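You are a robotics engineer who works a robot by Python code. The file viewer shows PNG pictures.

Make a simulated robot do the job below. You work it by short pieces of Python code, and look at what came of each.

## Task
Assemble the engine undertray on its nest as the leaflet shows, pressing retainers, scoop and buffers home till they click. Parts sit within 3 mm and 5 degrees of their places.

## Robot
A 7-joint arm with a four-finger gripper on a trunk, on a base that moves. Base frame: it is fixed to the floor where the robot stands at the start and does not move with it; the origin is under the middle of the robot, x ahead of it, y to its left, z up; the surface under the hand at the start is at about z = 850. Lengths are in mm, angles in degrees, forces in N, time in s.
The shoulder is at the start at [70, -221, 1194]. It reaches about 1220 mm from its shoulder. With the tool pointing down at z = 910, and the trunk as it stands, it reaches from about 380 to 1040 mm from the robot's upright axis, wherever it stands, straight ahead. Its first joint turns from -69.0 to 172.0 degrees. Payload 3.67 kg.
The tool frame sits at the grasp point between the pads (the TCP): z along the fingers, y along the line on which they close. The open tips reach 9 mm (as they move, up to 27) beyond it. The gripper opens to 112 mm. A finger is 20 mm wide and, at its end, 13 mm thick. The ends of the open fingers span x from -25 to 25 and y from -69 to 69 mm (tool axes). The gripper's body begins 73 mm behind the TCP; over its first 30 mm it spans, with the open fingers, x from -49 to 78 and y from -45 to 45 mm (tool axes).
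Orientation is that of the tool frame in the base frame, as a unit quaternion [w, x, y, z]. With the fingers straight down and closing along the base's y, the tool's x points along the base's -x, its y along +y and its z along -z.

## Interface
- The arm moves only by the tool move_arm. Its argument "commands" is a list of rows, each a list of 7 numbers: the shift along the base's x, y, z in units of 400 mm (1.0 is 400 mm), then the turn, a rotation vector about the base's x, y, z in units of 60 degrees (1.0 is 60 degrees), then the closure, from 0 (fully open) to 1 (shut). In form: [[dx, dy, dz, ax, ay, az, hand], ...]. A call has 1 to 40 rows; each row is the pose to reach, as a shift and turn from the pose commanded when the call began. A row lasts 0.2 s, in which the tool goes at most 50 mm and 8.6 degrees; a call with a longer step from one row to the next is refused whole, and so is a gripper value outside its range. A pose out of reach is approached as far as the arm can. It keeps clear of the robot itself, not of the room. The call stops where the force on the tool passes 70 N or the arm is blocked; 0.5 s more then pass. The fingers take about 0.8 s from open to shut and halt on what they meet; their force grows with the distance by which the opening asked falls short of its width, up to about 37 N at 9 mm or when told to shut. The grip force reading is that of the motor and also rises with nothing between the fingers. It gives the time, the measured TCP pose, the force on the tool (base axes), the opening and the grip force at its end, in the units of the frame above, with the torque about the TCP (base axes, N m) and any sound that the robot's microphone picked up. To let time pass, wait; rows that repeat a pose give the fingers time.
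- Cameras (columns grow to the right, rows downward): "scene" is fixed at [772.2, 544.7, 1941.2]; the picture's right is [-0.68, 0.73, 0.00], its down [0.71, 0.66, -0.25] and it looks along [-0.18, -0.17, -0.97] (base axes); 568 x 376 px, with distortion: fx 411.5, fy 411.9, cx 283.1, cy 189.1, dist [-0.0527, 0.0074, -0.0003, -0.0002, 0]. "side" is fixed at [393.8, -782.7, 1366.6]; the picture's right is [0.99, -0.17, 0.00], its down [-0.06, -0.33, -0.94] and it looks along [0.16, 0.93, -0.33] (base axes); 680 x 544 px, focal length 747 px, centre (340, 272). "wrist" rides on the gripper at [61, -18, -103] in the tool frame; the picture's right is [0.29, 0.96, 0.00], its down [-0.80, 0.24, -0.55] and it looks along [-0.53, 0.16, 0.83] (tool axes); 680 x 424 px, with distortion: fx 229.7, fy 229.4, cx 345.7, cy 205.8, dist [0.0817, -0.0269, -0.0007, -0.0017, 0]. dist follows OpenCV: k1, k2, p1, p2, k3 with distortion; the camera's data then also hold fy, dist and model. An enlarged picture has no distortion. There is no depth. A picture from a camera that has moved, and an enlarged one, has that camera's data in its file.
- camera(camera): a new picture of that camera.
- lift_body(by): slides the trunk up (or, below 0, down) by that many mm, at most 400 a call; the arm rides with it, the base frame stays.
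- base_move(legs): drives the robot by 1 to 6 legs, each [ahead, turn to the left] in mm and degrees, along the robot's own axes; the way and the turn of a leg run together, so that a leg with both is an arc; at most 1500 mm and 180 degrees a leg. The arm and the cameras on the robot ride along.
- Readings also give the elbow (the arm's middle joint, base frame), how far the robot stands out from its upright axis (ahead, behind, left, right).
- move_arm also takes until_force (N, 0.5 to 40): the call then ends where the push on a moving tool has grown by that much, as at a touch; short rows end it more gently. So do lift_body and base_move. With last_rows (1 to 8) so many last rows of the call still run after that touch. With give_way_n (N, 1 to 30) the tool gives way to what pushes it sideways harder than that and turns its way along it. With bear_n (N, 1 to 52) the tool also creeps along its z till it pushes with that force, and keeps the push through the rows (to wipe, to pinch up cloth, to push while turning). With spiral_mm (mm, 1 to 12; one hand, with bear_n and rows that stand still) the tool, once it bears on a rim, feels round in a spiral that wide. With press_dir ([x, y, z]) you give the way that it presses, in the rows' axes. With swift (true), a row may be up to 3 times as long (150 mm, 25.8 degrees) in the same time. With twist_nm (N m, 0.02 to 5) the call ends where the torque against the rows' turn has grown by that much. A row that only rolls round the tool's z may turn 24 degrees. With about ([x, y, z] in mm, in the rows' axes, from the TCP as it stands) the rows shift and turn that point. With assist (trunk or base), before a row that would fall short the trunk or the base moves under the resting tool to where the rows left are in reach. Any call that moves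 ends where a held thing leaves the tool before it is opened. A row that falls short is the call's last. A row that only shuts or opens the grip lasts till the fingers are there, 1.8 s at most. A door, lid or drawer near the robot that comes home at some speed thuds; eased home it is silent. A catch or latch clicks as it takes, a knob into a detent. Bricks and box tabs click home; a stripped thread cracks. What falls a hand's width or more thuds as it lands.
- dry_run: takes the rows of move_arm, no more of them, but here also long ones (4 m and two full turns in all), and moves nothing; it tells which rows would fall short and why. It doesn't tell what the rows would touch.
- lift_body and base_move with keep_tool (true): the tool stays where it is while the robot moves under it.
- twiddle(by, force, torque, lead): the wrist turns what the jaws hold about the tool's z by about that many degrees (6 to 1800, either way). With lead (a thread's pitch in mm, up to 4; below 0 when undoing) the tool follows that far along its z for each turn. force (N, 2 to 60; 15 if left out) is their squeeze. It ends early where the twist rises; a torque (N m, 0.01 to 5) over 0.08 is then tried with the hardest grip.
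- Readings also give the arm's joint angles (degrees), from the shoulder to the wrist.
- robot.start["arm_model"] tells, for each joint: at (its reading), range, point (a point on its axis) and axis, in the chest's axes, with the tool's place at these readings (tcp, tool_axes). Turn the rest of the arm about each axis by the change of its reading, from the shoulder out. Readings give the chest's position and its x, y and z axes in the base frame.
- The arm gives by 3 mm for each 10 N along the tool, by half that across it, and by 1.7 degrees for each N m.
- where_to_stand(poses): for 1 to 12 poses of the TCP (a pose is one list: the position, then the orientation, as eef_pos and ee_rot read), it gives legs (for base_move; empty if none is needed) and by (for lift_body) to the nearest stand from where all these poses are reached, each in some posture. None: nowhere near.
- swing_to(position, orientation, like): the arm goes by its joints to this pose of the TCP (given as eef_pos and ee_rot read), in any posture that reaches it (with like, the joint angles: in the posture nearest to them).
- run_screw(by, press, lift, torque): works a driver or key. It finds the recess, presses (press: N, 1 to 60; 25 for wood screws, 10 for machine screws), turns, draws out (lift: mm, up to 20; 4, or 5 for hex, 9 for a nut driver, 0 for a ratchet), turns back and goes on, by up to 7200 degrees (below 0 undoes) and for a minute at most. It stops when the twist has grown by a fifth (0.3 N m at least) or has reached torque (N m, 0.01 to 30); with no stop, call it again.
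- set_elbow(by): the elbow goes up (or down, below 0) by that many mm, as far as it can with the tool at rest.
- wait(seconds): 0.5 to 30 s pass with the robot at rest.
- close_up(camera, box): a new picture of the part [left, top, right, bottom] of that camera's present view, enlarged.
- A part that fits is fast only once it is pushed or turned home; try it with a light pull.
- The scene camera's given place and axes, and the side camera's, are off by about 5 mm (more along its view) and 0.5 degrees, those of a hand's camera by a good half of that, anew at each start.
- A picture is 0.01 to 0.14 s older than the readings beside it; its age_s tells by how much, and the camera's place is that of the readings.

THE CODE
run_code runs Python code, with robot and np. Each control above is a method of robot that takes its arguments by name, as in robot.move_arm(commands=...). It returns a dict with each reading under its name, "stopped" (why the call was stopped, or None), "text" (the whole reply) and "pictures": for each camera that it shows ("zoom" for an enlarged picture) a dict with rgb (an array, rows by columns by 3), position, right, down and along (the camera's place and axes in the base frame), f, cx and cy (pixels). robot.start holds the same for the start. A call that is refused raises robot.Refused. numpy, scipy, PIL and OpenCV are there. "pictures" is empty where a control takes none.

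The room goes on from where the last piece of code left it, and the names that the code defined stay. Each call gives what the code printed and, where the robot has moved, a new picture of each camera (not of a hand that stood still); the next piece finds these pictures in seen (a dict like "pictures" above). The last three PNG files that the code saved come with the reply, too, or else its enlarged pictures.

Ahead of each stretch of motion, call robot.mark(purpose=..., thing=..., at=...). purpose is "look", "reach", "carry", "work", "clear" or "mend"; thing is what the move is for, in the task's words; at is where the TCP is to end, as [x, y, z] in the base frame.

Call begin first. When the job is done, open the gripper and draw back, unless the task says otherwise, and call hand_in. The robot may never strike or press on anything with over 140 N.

Request:
begin()

```text
The code runs in /workdir/runs/start0.
clock: 0.0
eef_pos: [509.6, 168.5, 1166.9]
ee_rot: [0.0, -0.001, 1.0, 0.0]
ft_force: [-0.7, 0.8, 0.7]
wrist_torque: [0.01, 0.01, -0.02]
opening: 112.0
grasp_force: 0.1
joint angles: [160.7, -6.8, 44.8, 112.1, -11.6, -49.9, 52.0]
elbow: [263.8, -136.0, 1673.5]
trunk travel left (down, up): [-642.0, 198.0]
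robot x, y, heading: [-1.0, 0.1, 0.1]
stands out: [578.0, 280.0, 300.0, 300.0]
chest position: [0.3, 0.3, 1193.6]
chest axes: [[1.0, 0.0, -0.0001], [0.0, 1.0, 0.0001], [0.0001, -0.0001, 1.0]]
at 0 s; pictures: scene, wrist, side
```

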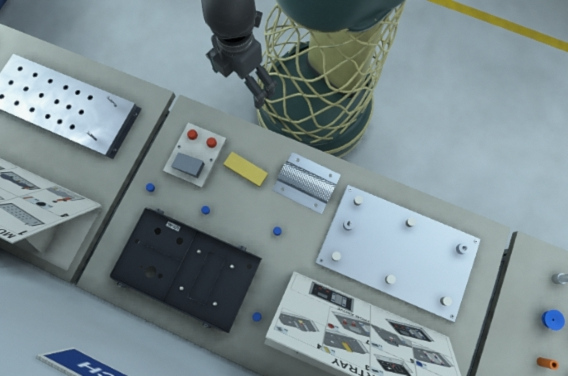

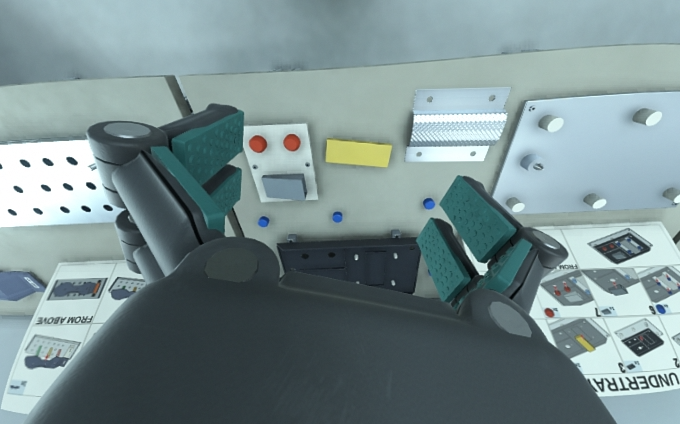

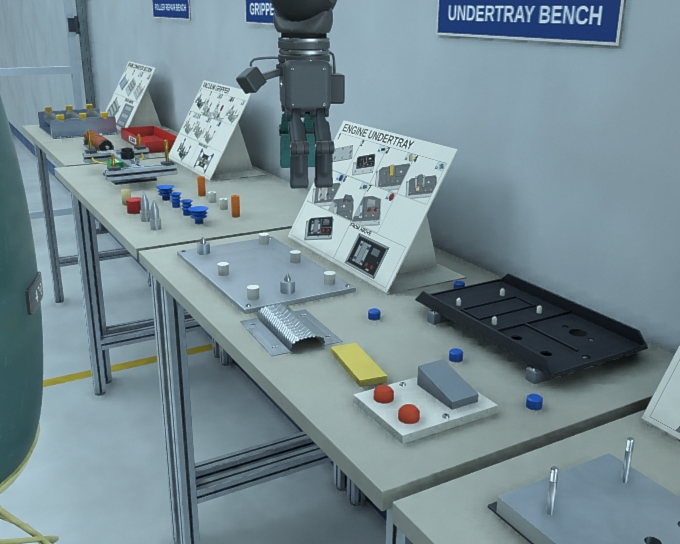

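```python
from PIL import Image
import cv2, json
print(robot.start.keys())
for k,v in robot.start['pictures'].items():
    print(k,{a:(b if a!='rgb' else b.shape) for a,b in v.items()})
print(robot.start['arm_model'])
r=robot.close_up(camera='side',box=[285,110,465,300])
z=r['pictures']['zoom']; print({a:(b if a!='rgb' else b.shape) for a,b in z.items()})
r=robot.close_up(camera='scene',box=[260,260,465,376])
r=robot.close_up(camera='wrist',box=[520,215,680,400])
```

```text
dict_keys(['stopped', 'text', 'clock', 'eef_pos', 'ee_rot', 'ft_force', 'wrist_torque', 'opening', 'grasp_force', 'joint angles', 'elbow', 'trunk travel left (down, up)', 'robot x, y, heading', 'stands out', 'chest position', 'chest axes', 'pictures', 'arm_model'])
scene {'position': array([ 772.2,  544.7, 1941.2]), 'right': array([-0.6841,  0.7294,  0.    ]), 'down': array([ 0.7056,  0.6618, -0.2531]), 'along': array([-0.1846, -0.1732, -0.9674]), 'f': 411.5, 'cx': 283.1, 'cy': 189.1, 'fy': 411.9, 'dist': array([-0.0527,  0.0074, -0.0003, -0.0002,  0.    ]), 'model': 'radial', 'age_s': 0.025, 'rgb': (376, 568, 3)}
wrist {'position': array([ 449.3,  151.5, 1270.2]), 'right': array([-2.880e-01,  9.577e-01, -3.000e-04]), 'down': array([0.7967, 0.2397, 0.5548]), 'along': array([ 0.5314,  0.1596, -0.8319]), 'f': 229.7, 'cx': 345.7, 'cy': 205.8, 'fy': 229.4, 'dist': array([ 0.0817, -0.0269, -0.0007, -0.0017,  0.    ]), 'model': 'radial', 'age_s': 0.022, 'rgb': (424, 680, 3)}
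side {'position': array([ 393.8, -782.7, 1366.6]), 'right': array([ 0.9854, -0.17  ,  0.    ]), 'down': array([-0.0568, -0.3293, -0.9425]), 'along': array([ 0.1602,  0.9288, -0.3341]), 'f': 747.3, 'cx': 340.0, 'cy': 272.0, 'age_s': 0.048, 'rgb': (544, 680, 3)}
{'at': [160.66, -6.83, 44.83, 112.09, -11.59, -49.95, 52.03], 'range': [[-66.0, 170.0], [-23.0, 147.0], [-147.0, 147.0], [2.0, 144.0], [-164.0, 164.0], [-115.0, 115.0], [-172.0, 172.0]], 'point': [[69.9, -136.1, 0.1], [69.9, -221.4, 0.1], [121.1, -202.8, 146.3], [264.2, -133.9, 475.8], [356.5, -27.5, 404.5], [510.1, 169.6, 194.5], [510.2, 169.6, 139.5]], 'axis': [[0.0, -1.0, 0.0001], [0.9436, 0.0, -0.331], [0.3286, 0.119, 0.9369], [-0.6931, 0.7042, 0.1537], [0.4708, 0.6038, -0.6433], [0.7886, -0.6149, 0.0001], [0.0003, 0.0002, -1.0]], 'slides': [False, False, False, False, False, False, False], 'tcp': [510.2, 169.6, -27.0], 'tool_axes': [[-1.0, -0.0005, -0.0003], [-0.0005, 1.0, 0.0002], [0.0003, 0.0002, -1.0]]}
{'position': array([ 393.8, -782.7, 1366.6]), 'right': array([ 0.9854, -0.17  ,  0.    ]), 'down': array([-0.0568, -0.3293, -0.9425]), 'along': array([ 0.1602,  0.9288, -0.3341]), 'f': 2139.7, 'cx': 239.8, 'cy': 463.8, 'age_s': 0.048, 'rgb': (544, 680, 3)}
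at 0 s; pictures: 002_zoom.png, 003_zoom.png, 004_zoom.png
```

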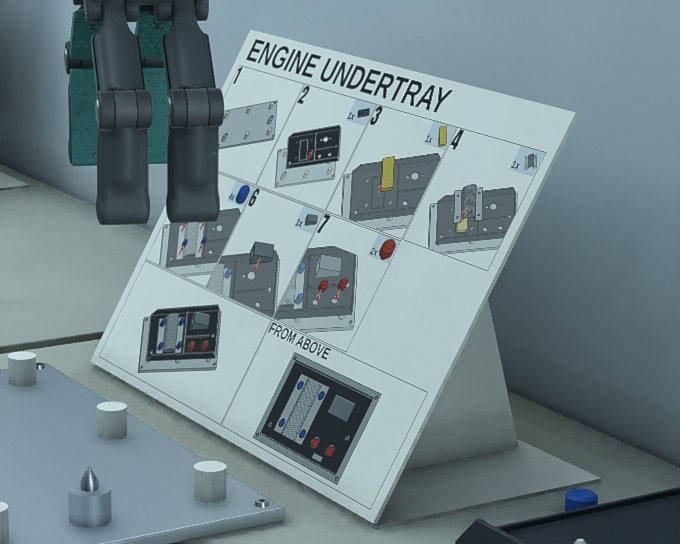

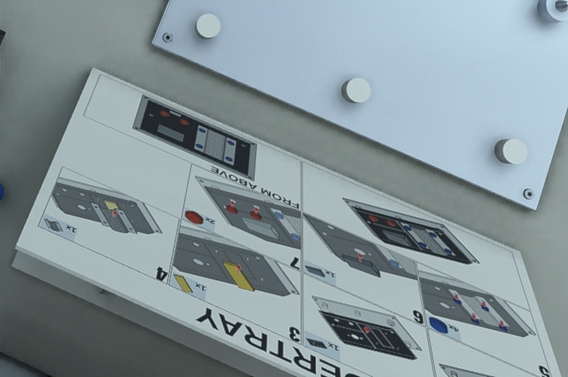

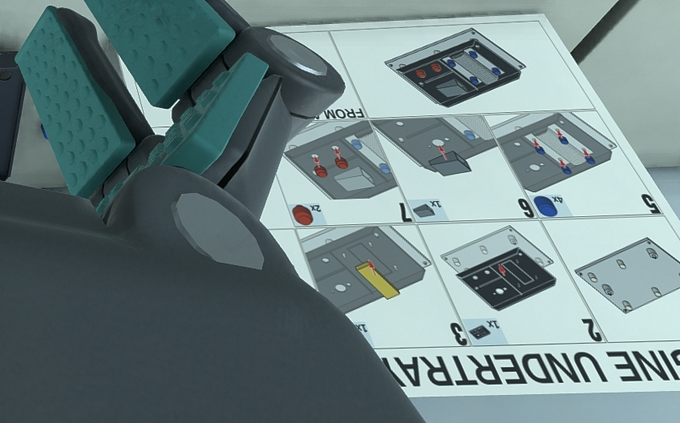

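```python
Z={}
def zoom(cam,box,name=None,scale=1.5,rot=0):
    r=robot.close_up(camera=cam,box=list(box))
    z=r['pictures']['zoom']
    if name:
        Z[name]=z
        im=Image.fromarray(z['rgb'])
        if scale!=1: im=im.resize((int(im.width*scale),int(im.height*scale)),Image.LANCZOS)
        if rot: im=im.rotate(rot)
        im.save(name+'.png')
    return z
zoom('side',[340,135,453,225],'l1',2)
zoom('side',[295,185,408,275],'l2',2)
zoom('side',[305,140,418,230],'l3',2)
```

```text
at 0 s; pictures: l1.png, l2.png, l3.png
```

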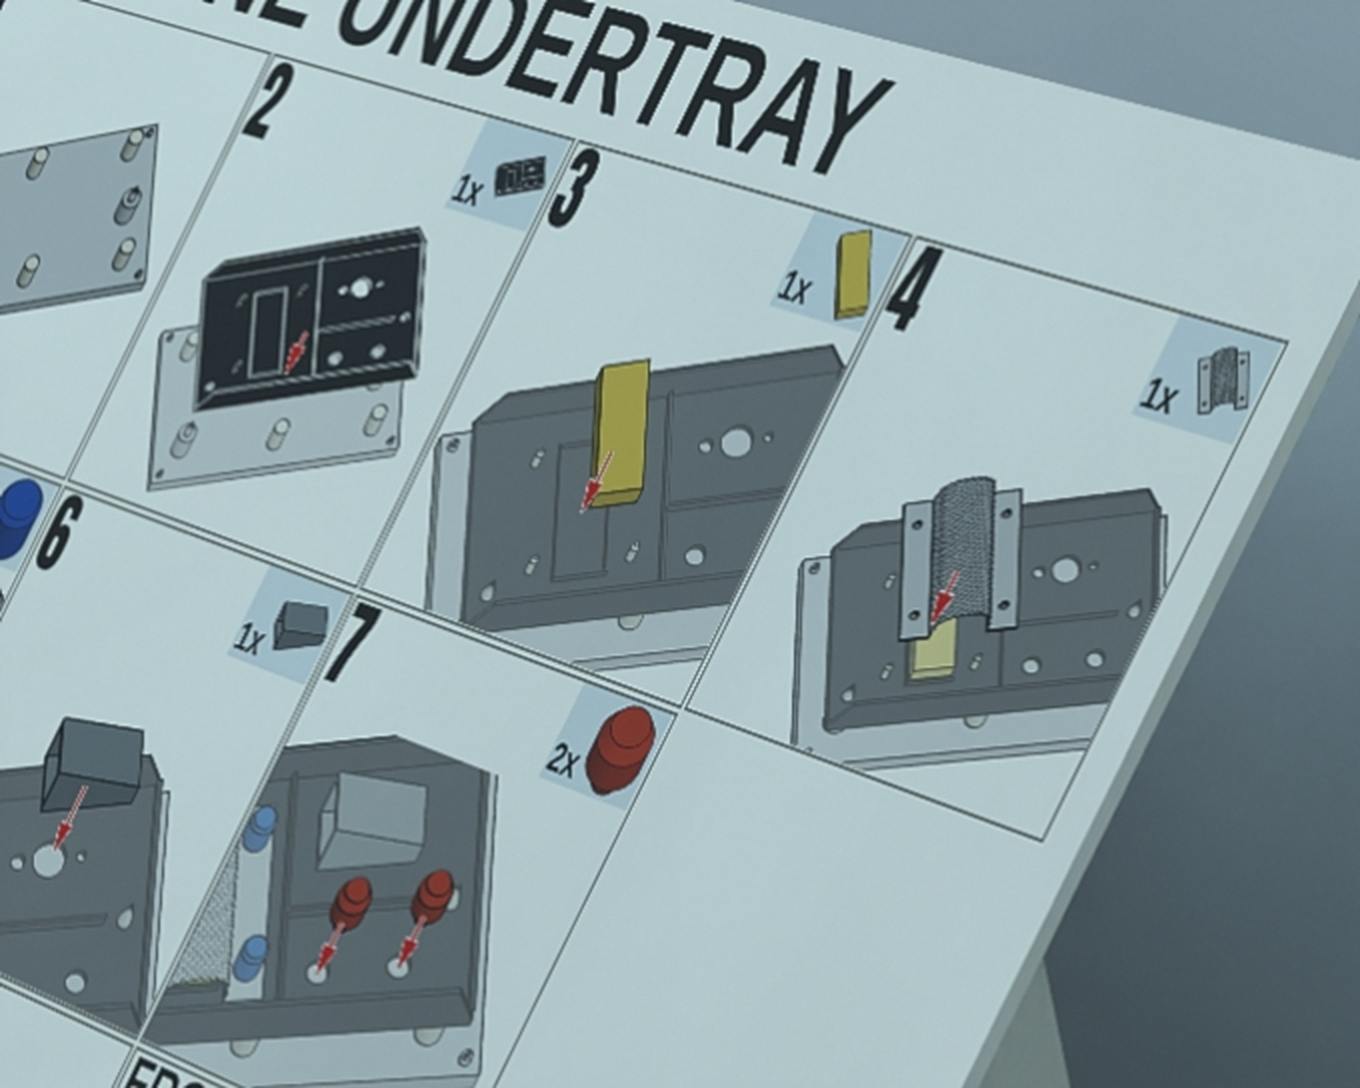

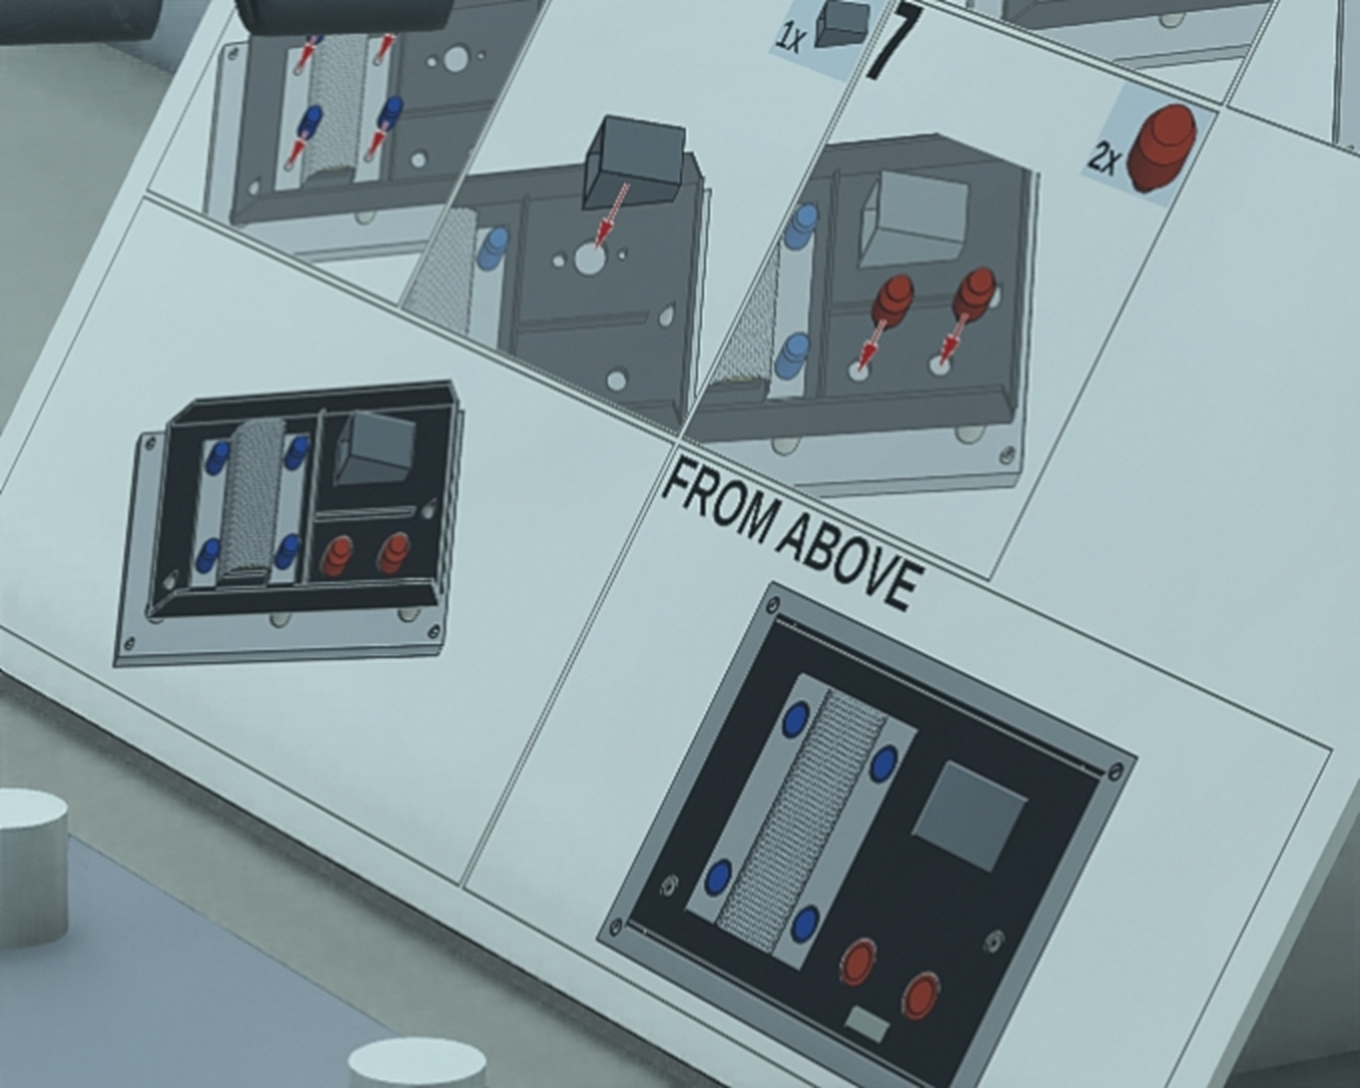

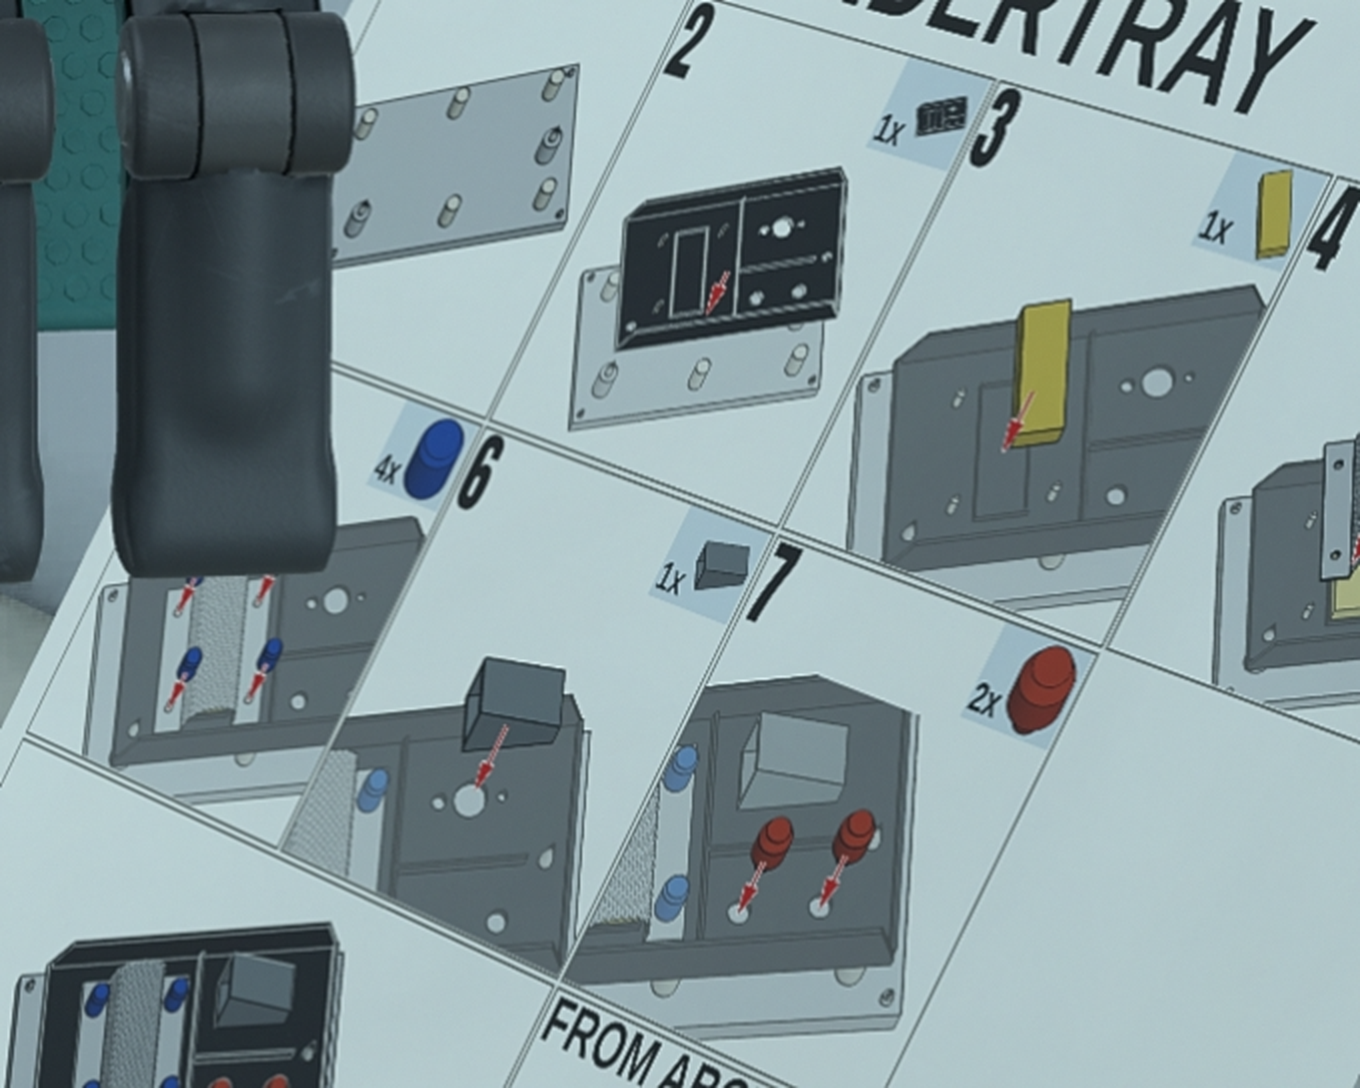

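```python
zoom('side',[405,255,660,400],'s_tray',2)
zoom('side',[345,345,505,450],'s_holder',2)
zoom('side',[235,290,400,400],'s_shield',2)
```

```text
at 0 s; pictures: s_tray.png, s_holder.png, s_shield.png
```

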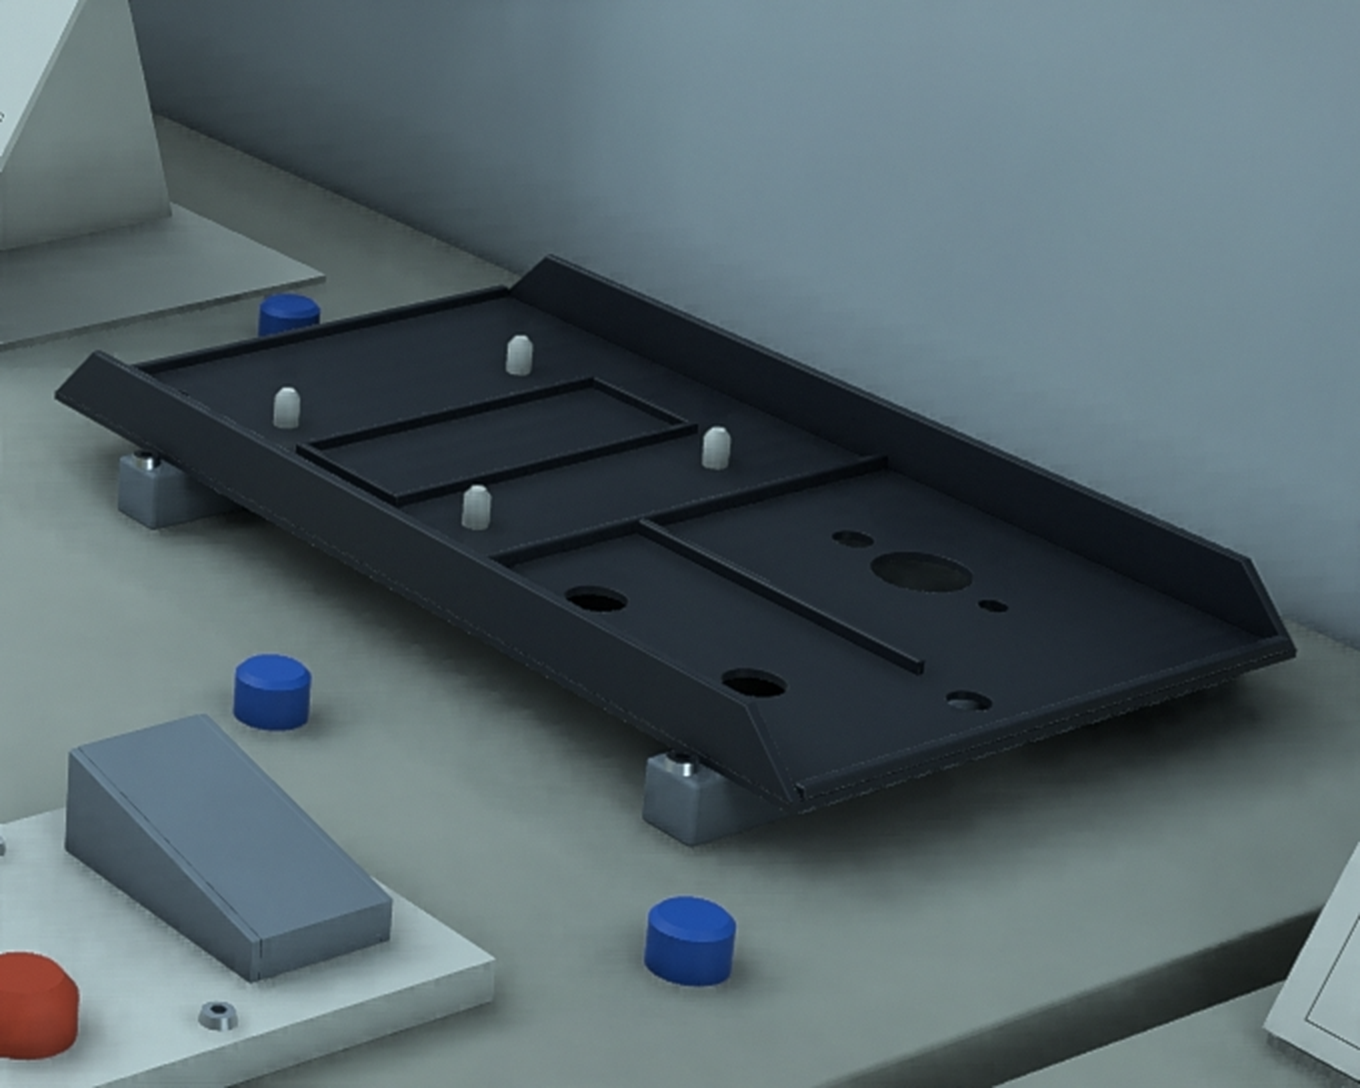

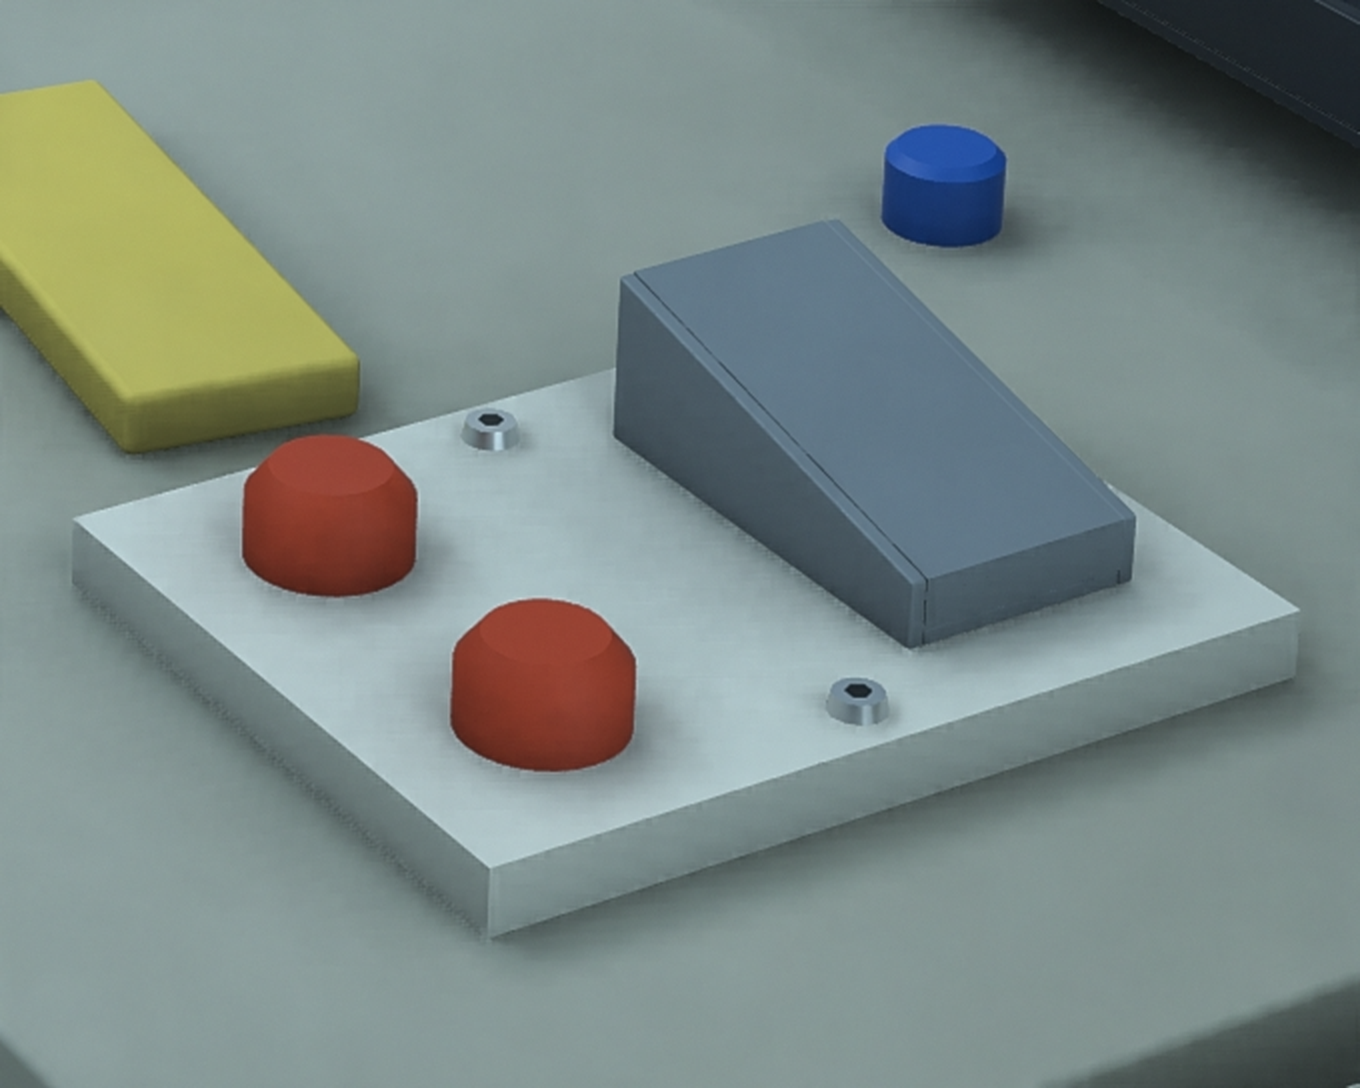

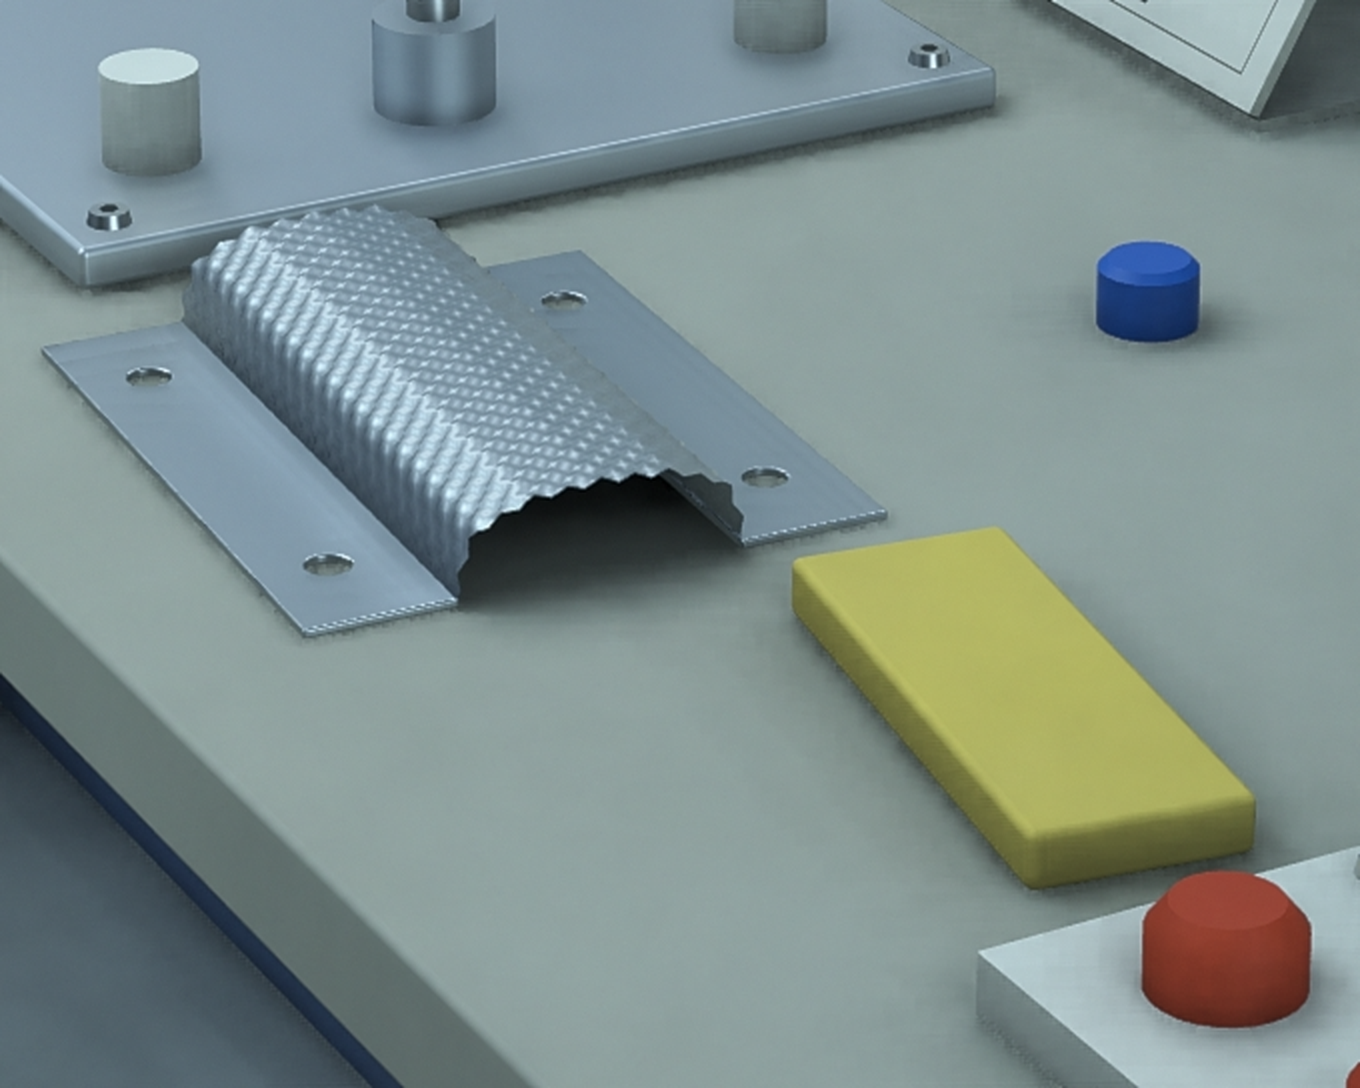

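```python
zoom('scene',[100,195,275,340],'c_tray',2.4)
zoom('scene',[140,115,345,245],'c_parts',2.4)
zoom('scene',[305,175,490,330],'c_nest',2.4)
```

```text
at 0 s; pictures: c_tray.png, c_parts.png, c_nest.png
```

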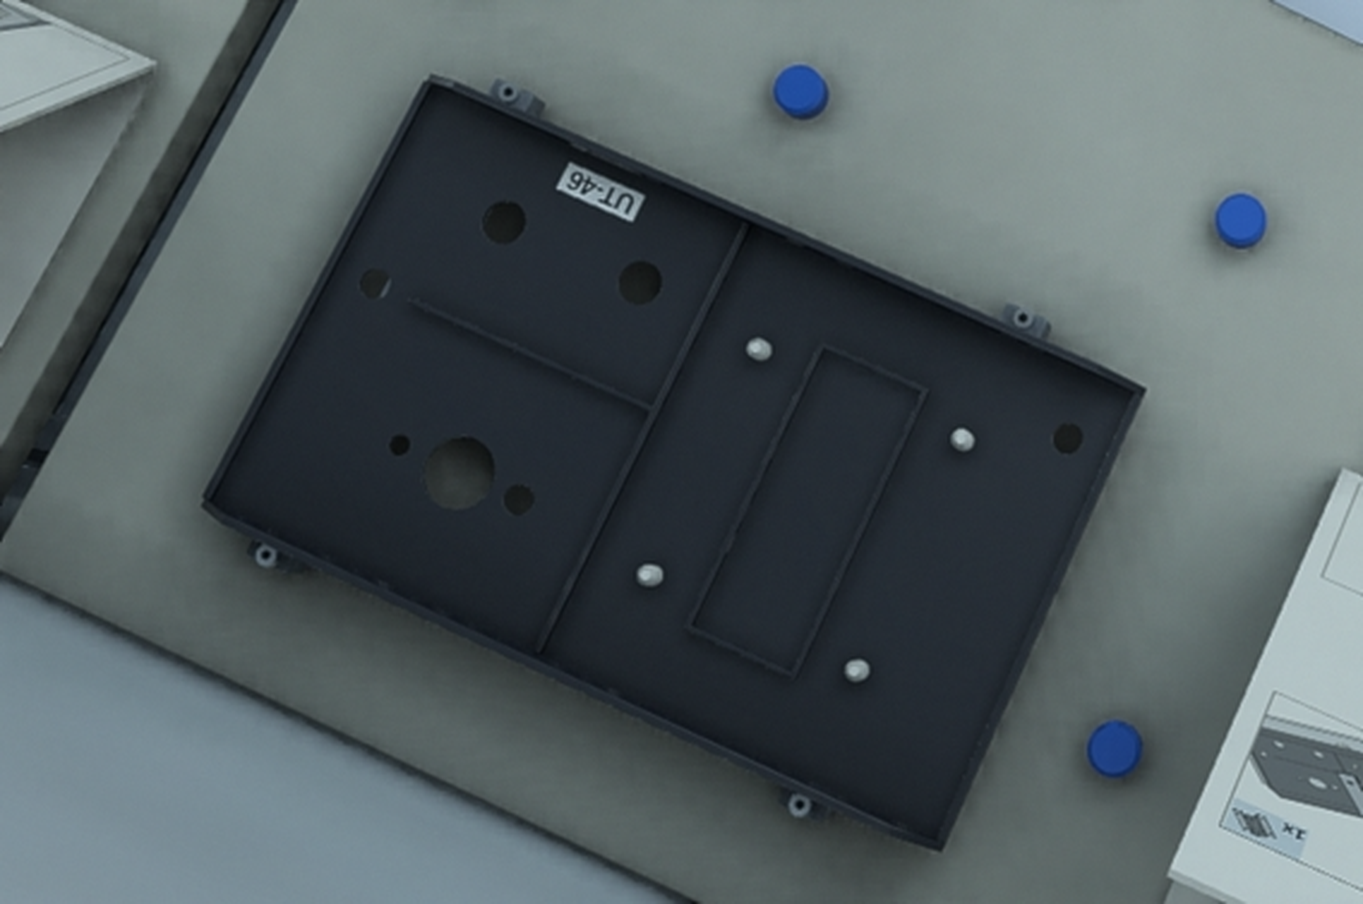

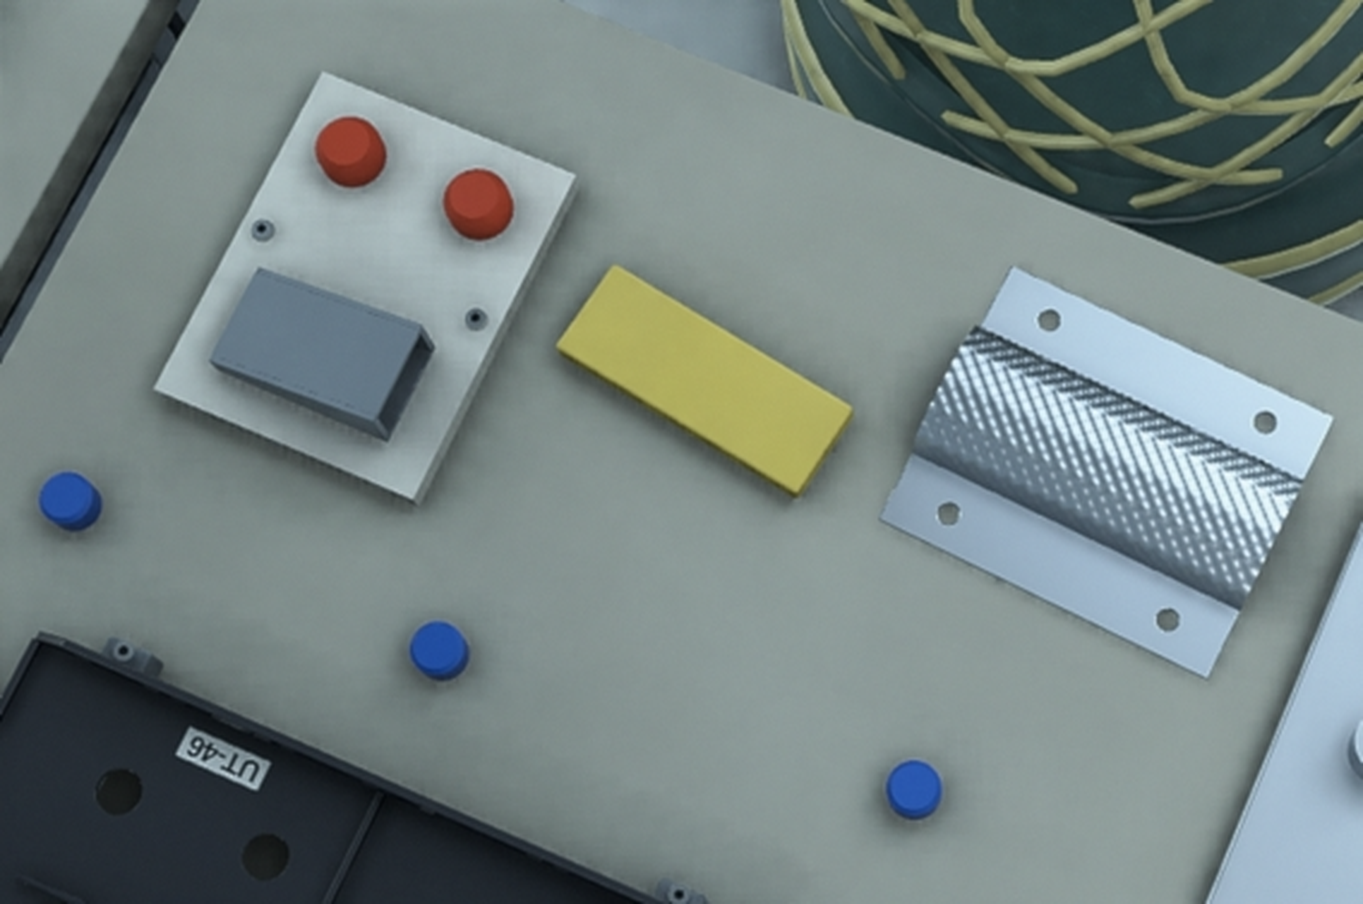

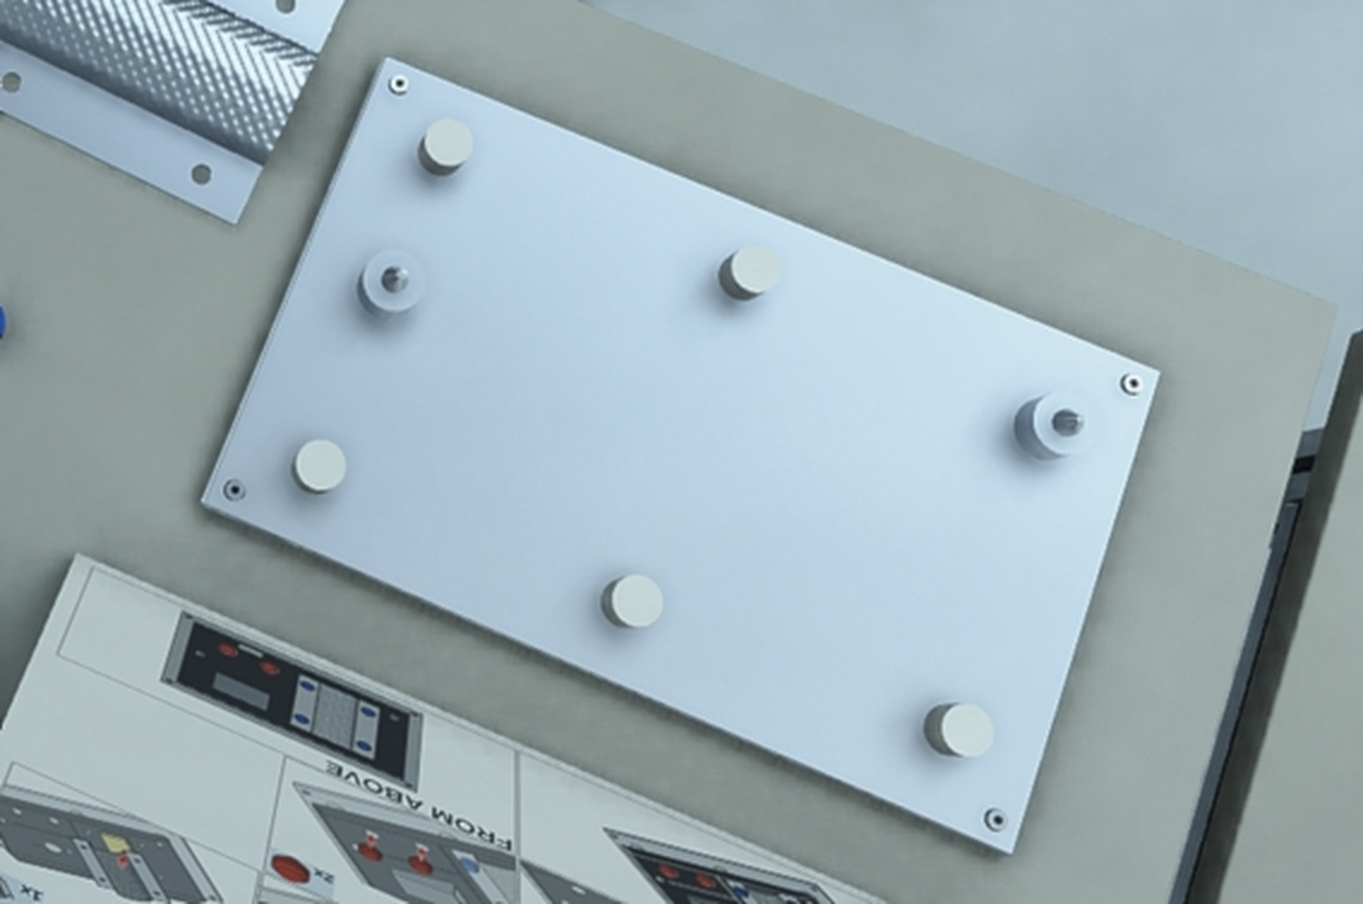

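```python
zoom('side',[170,215,365,325],'s_nest',2)
zoom('wrist',[235,105,445,305],'w_a',2)
zoom('wrist',[395,75,680,235],'w_b',2)
```

```text
at 0 s; pictures: s_nest.png, w_a.png, w_b.png
```

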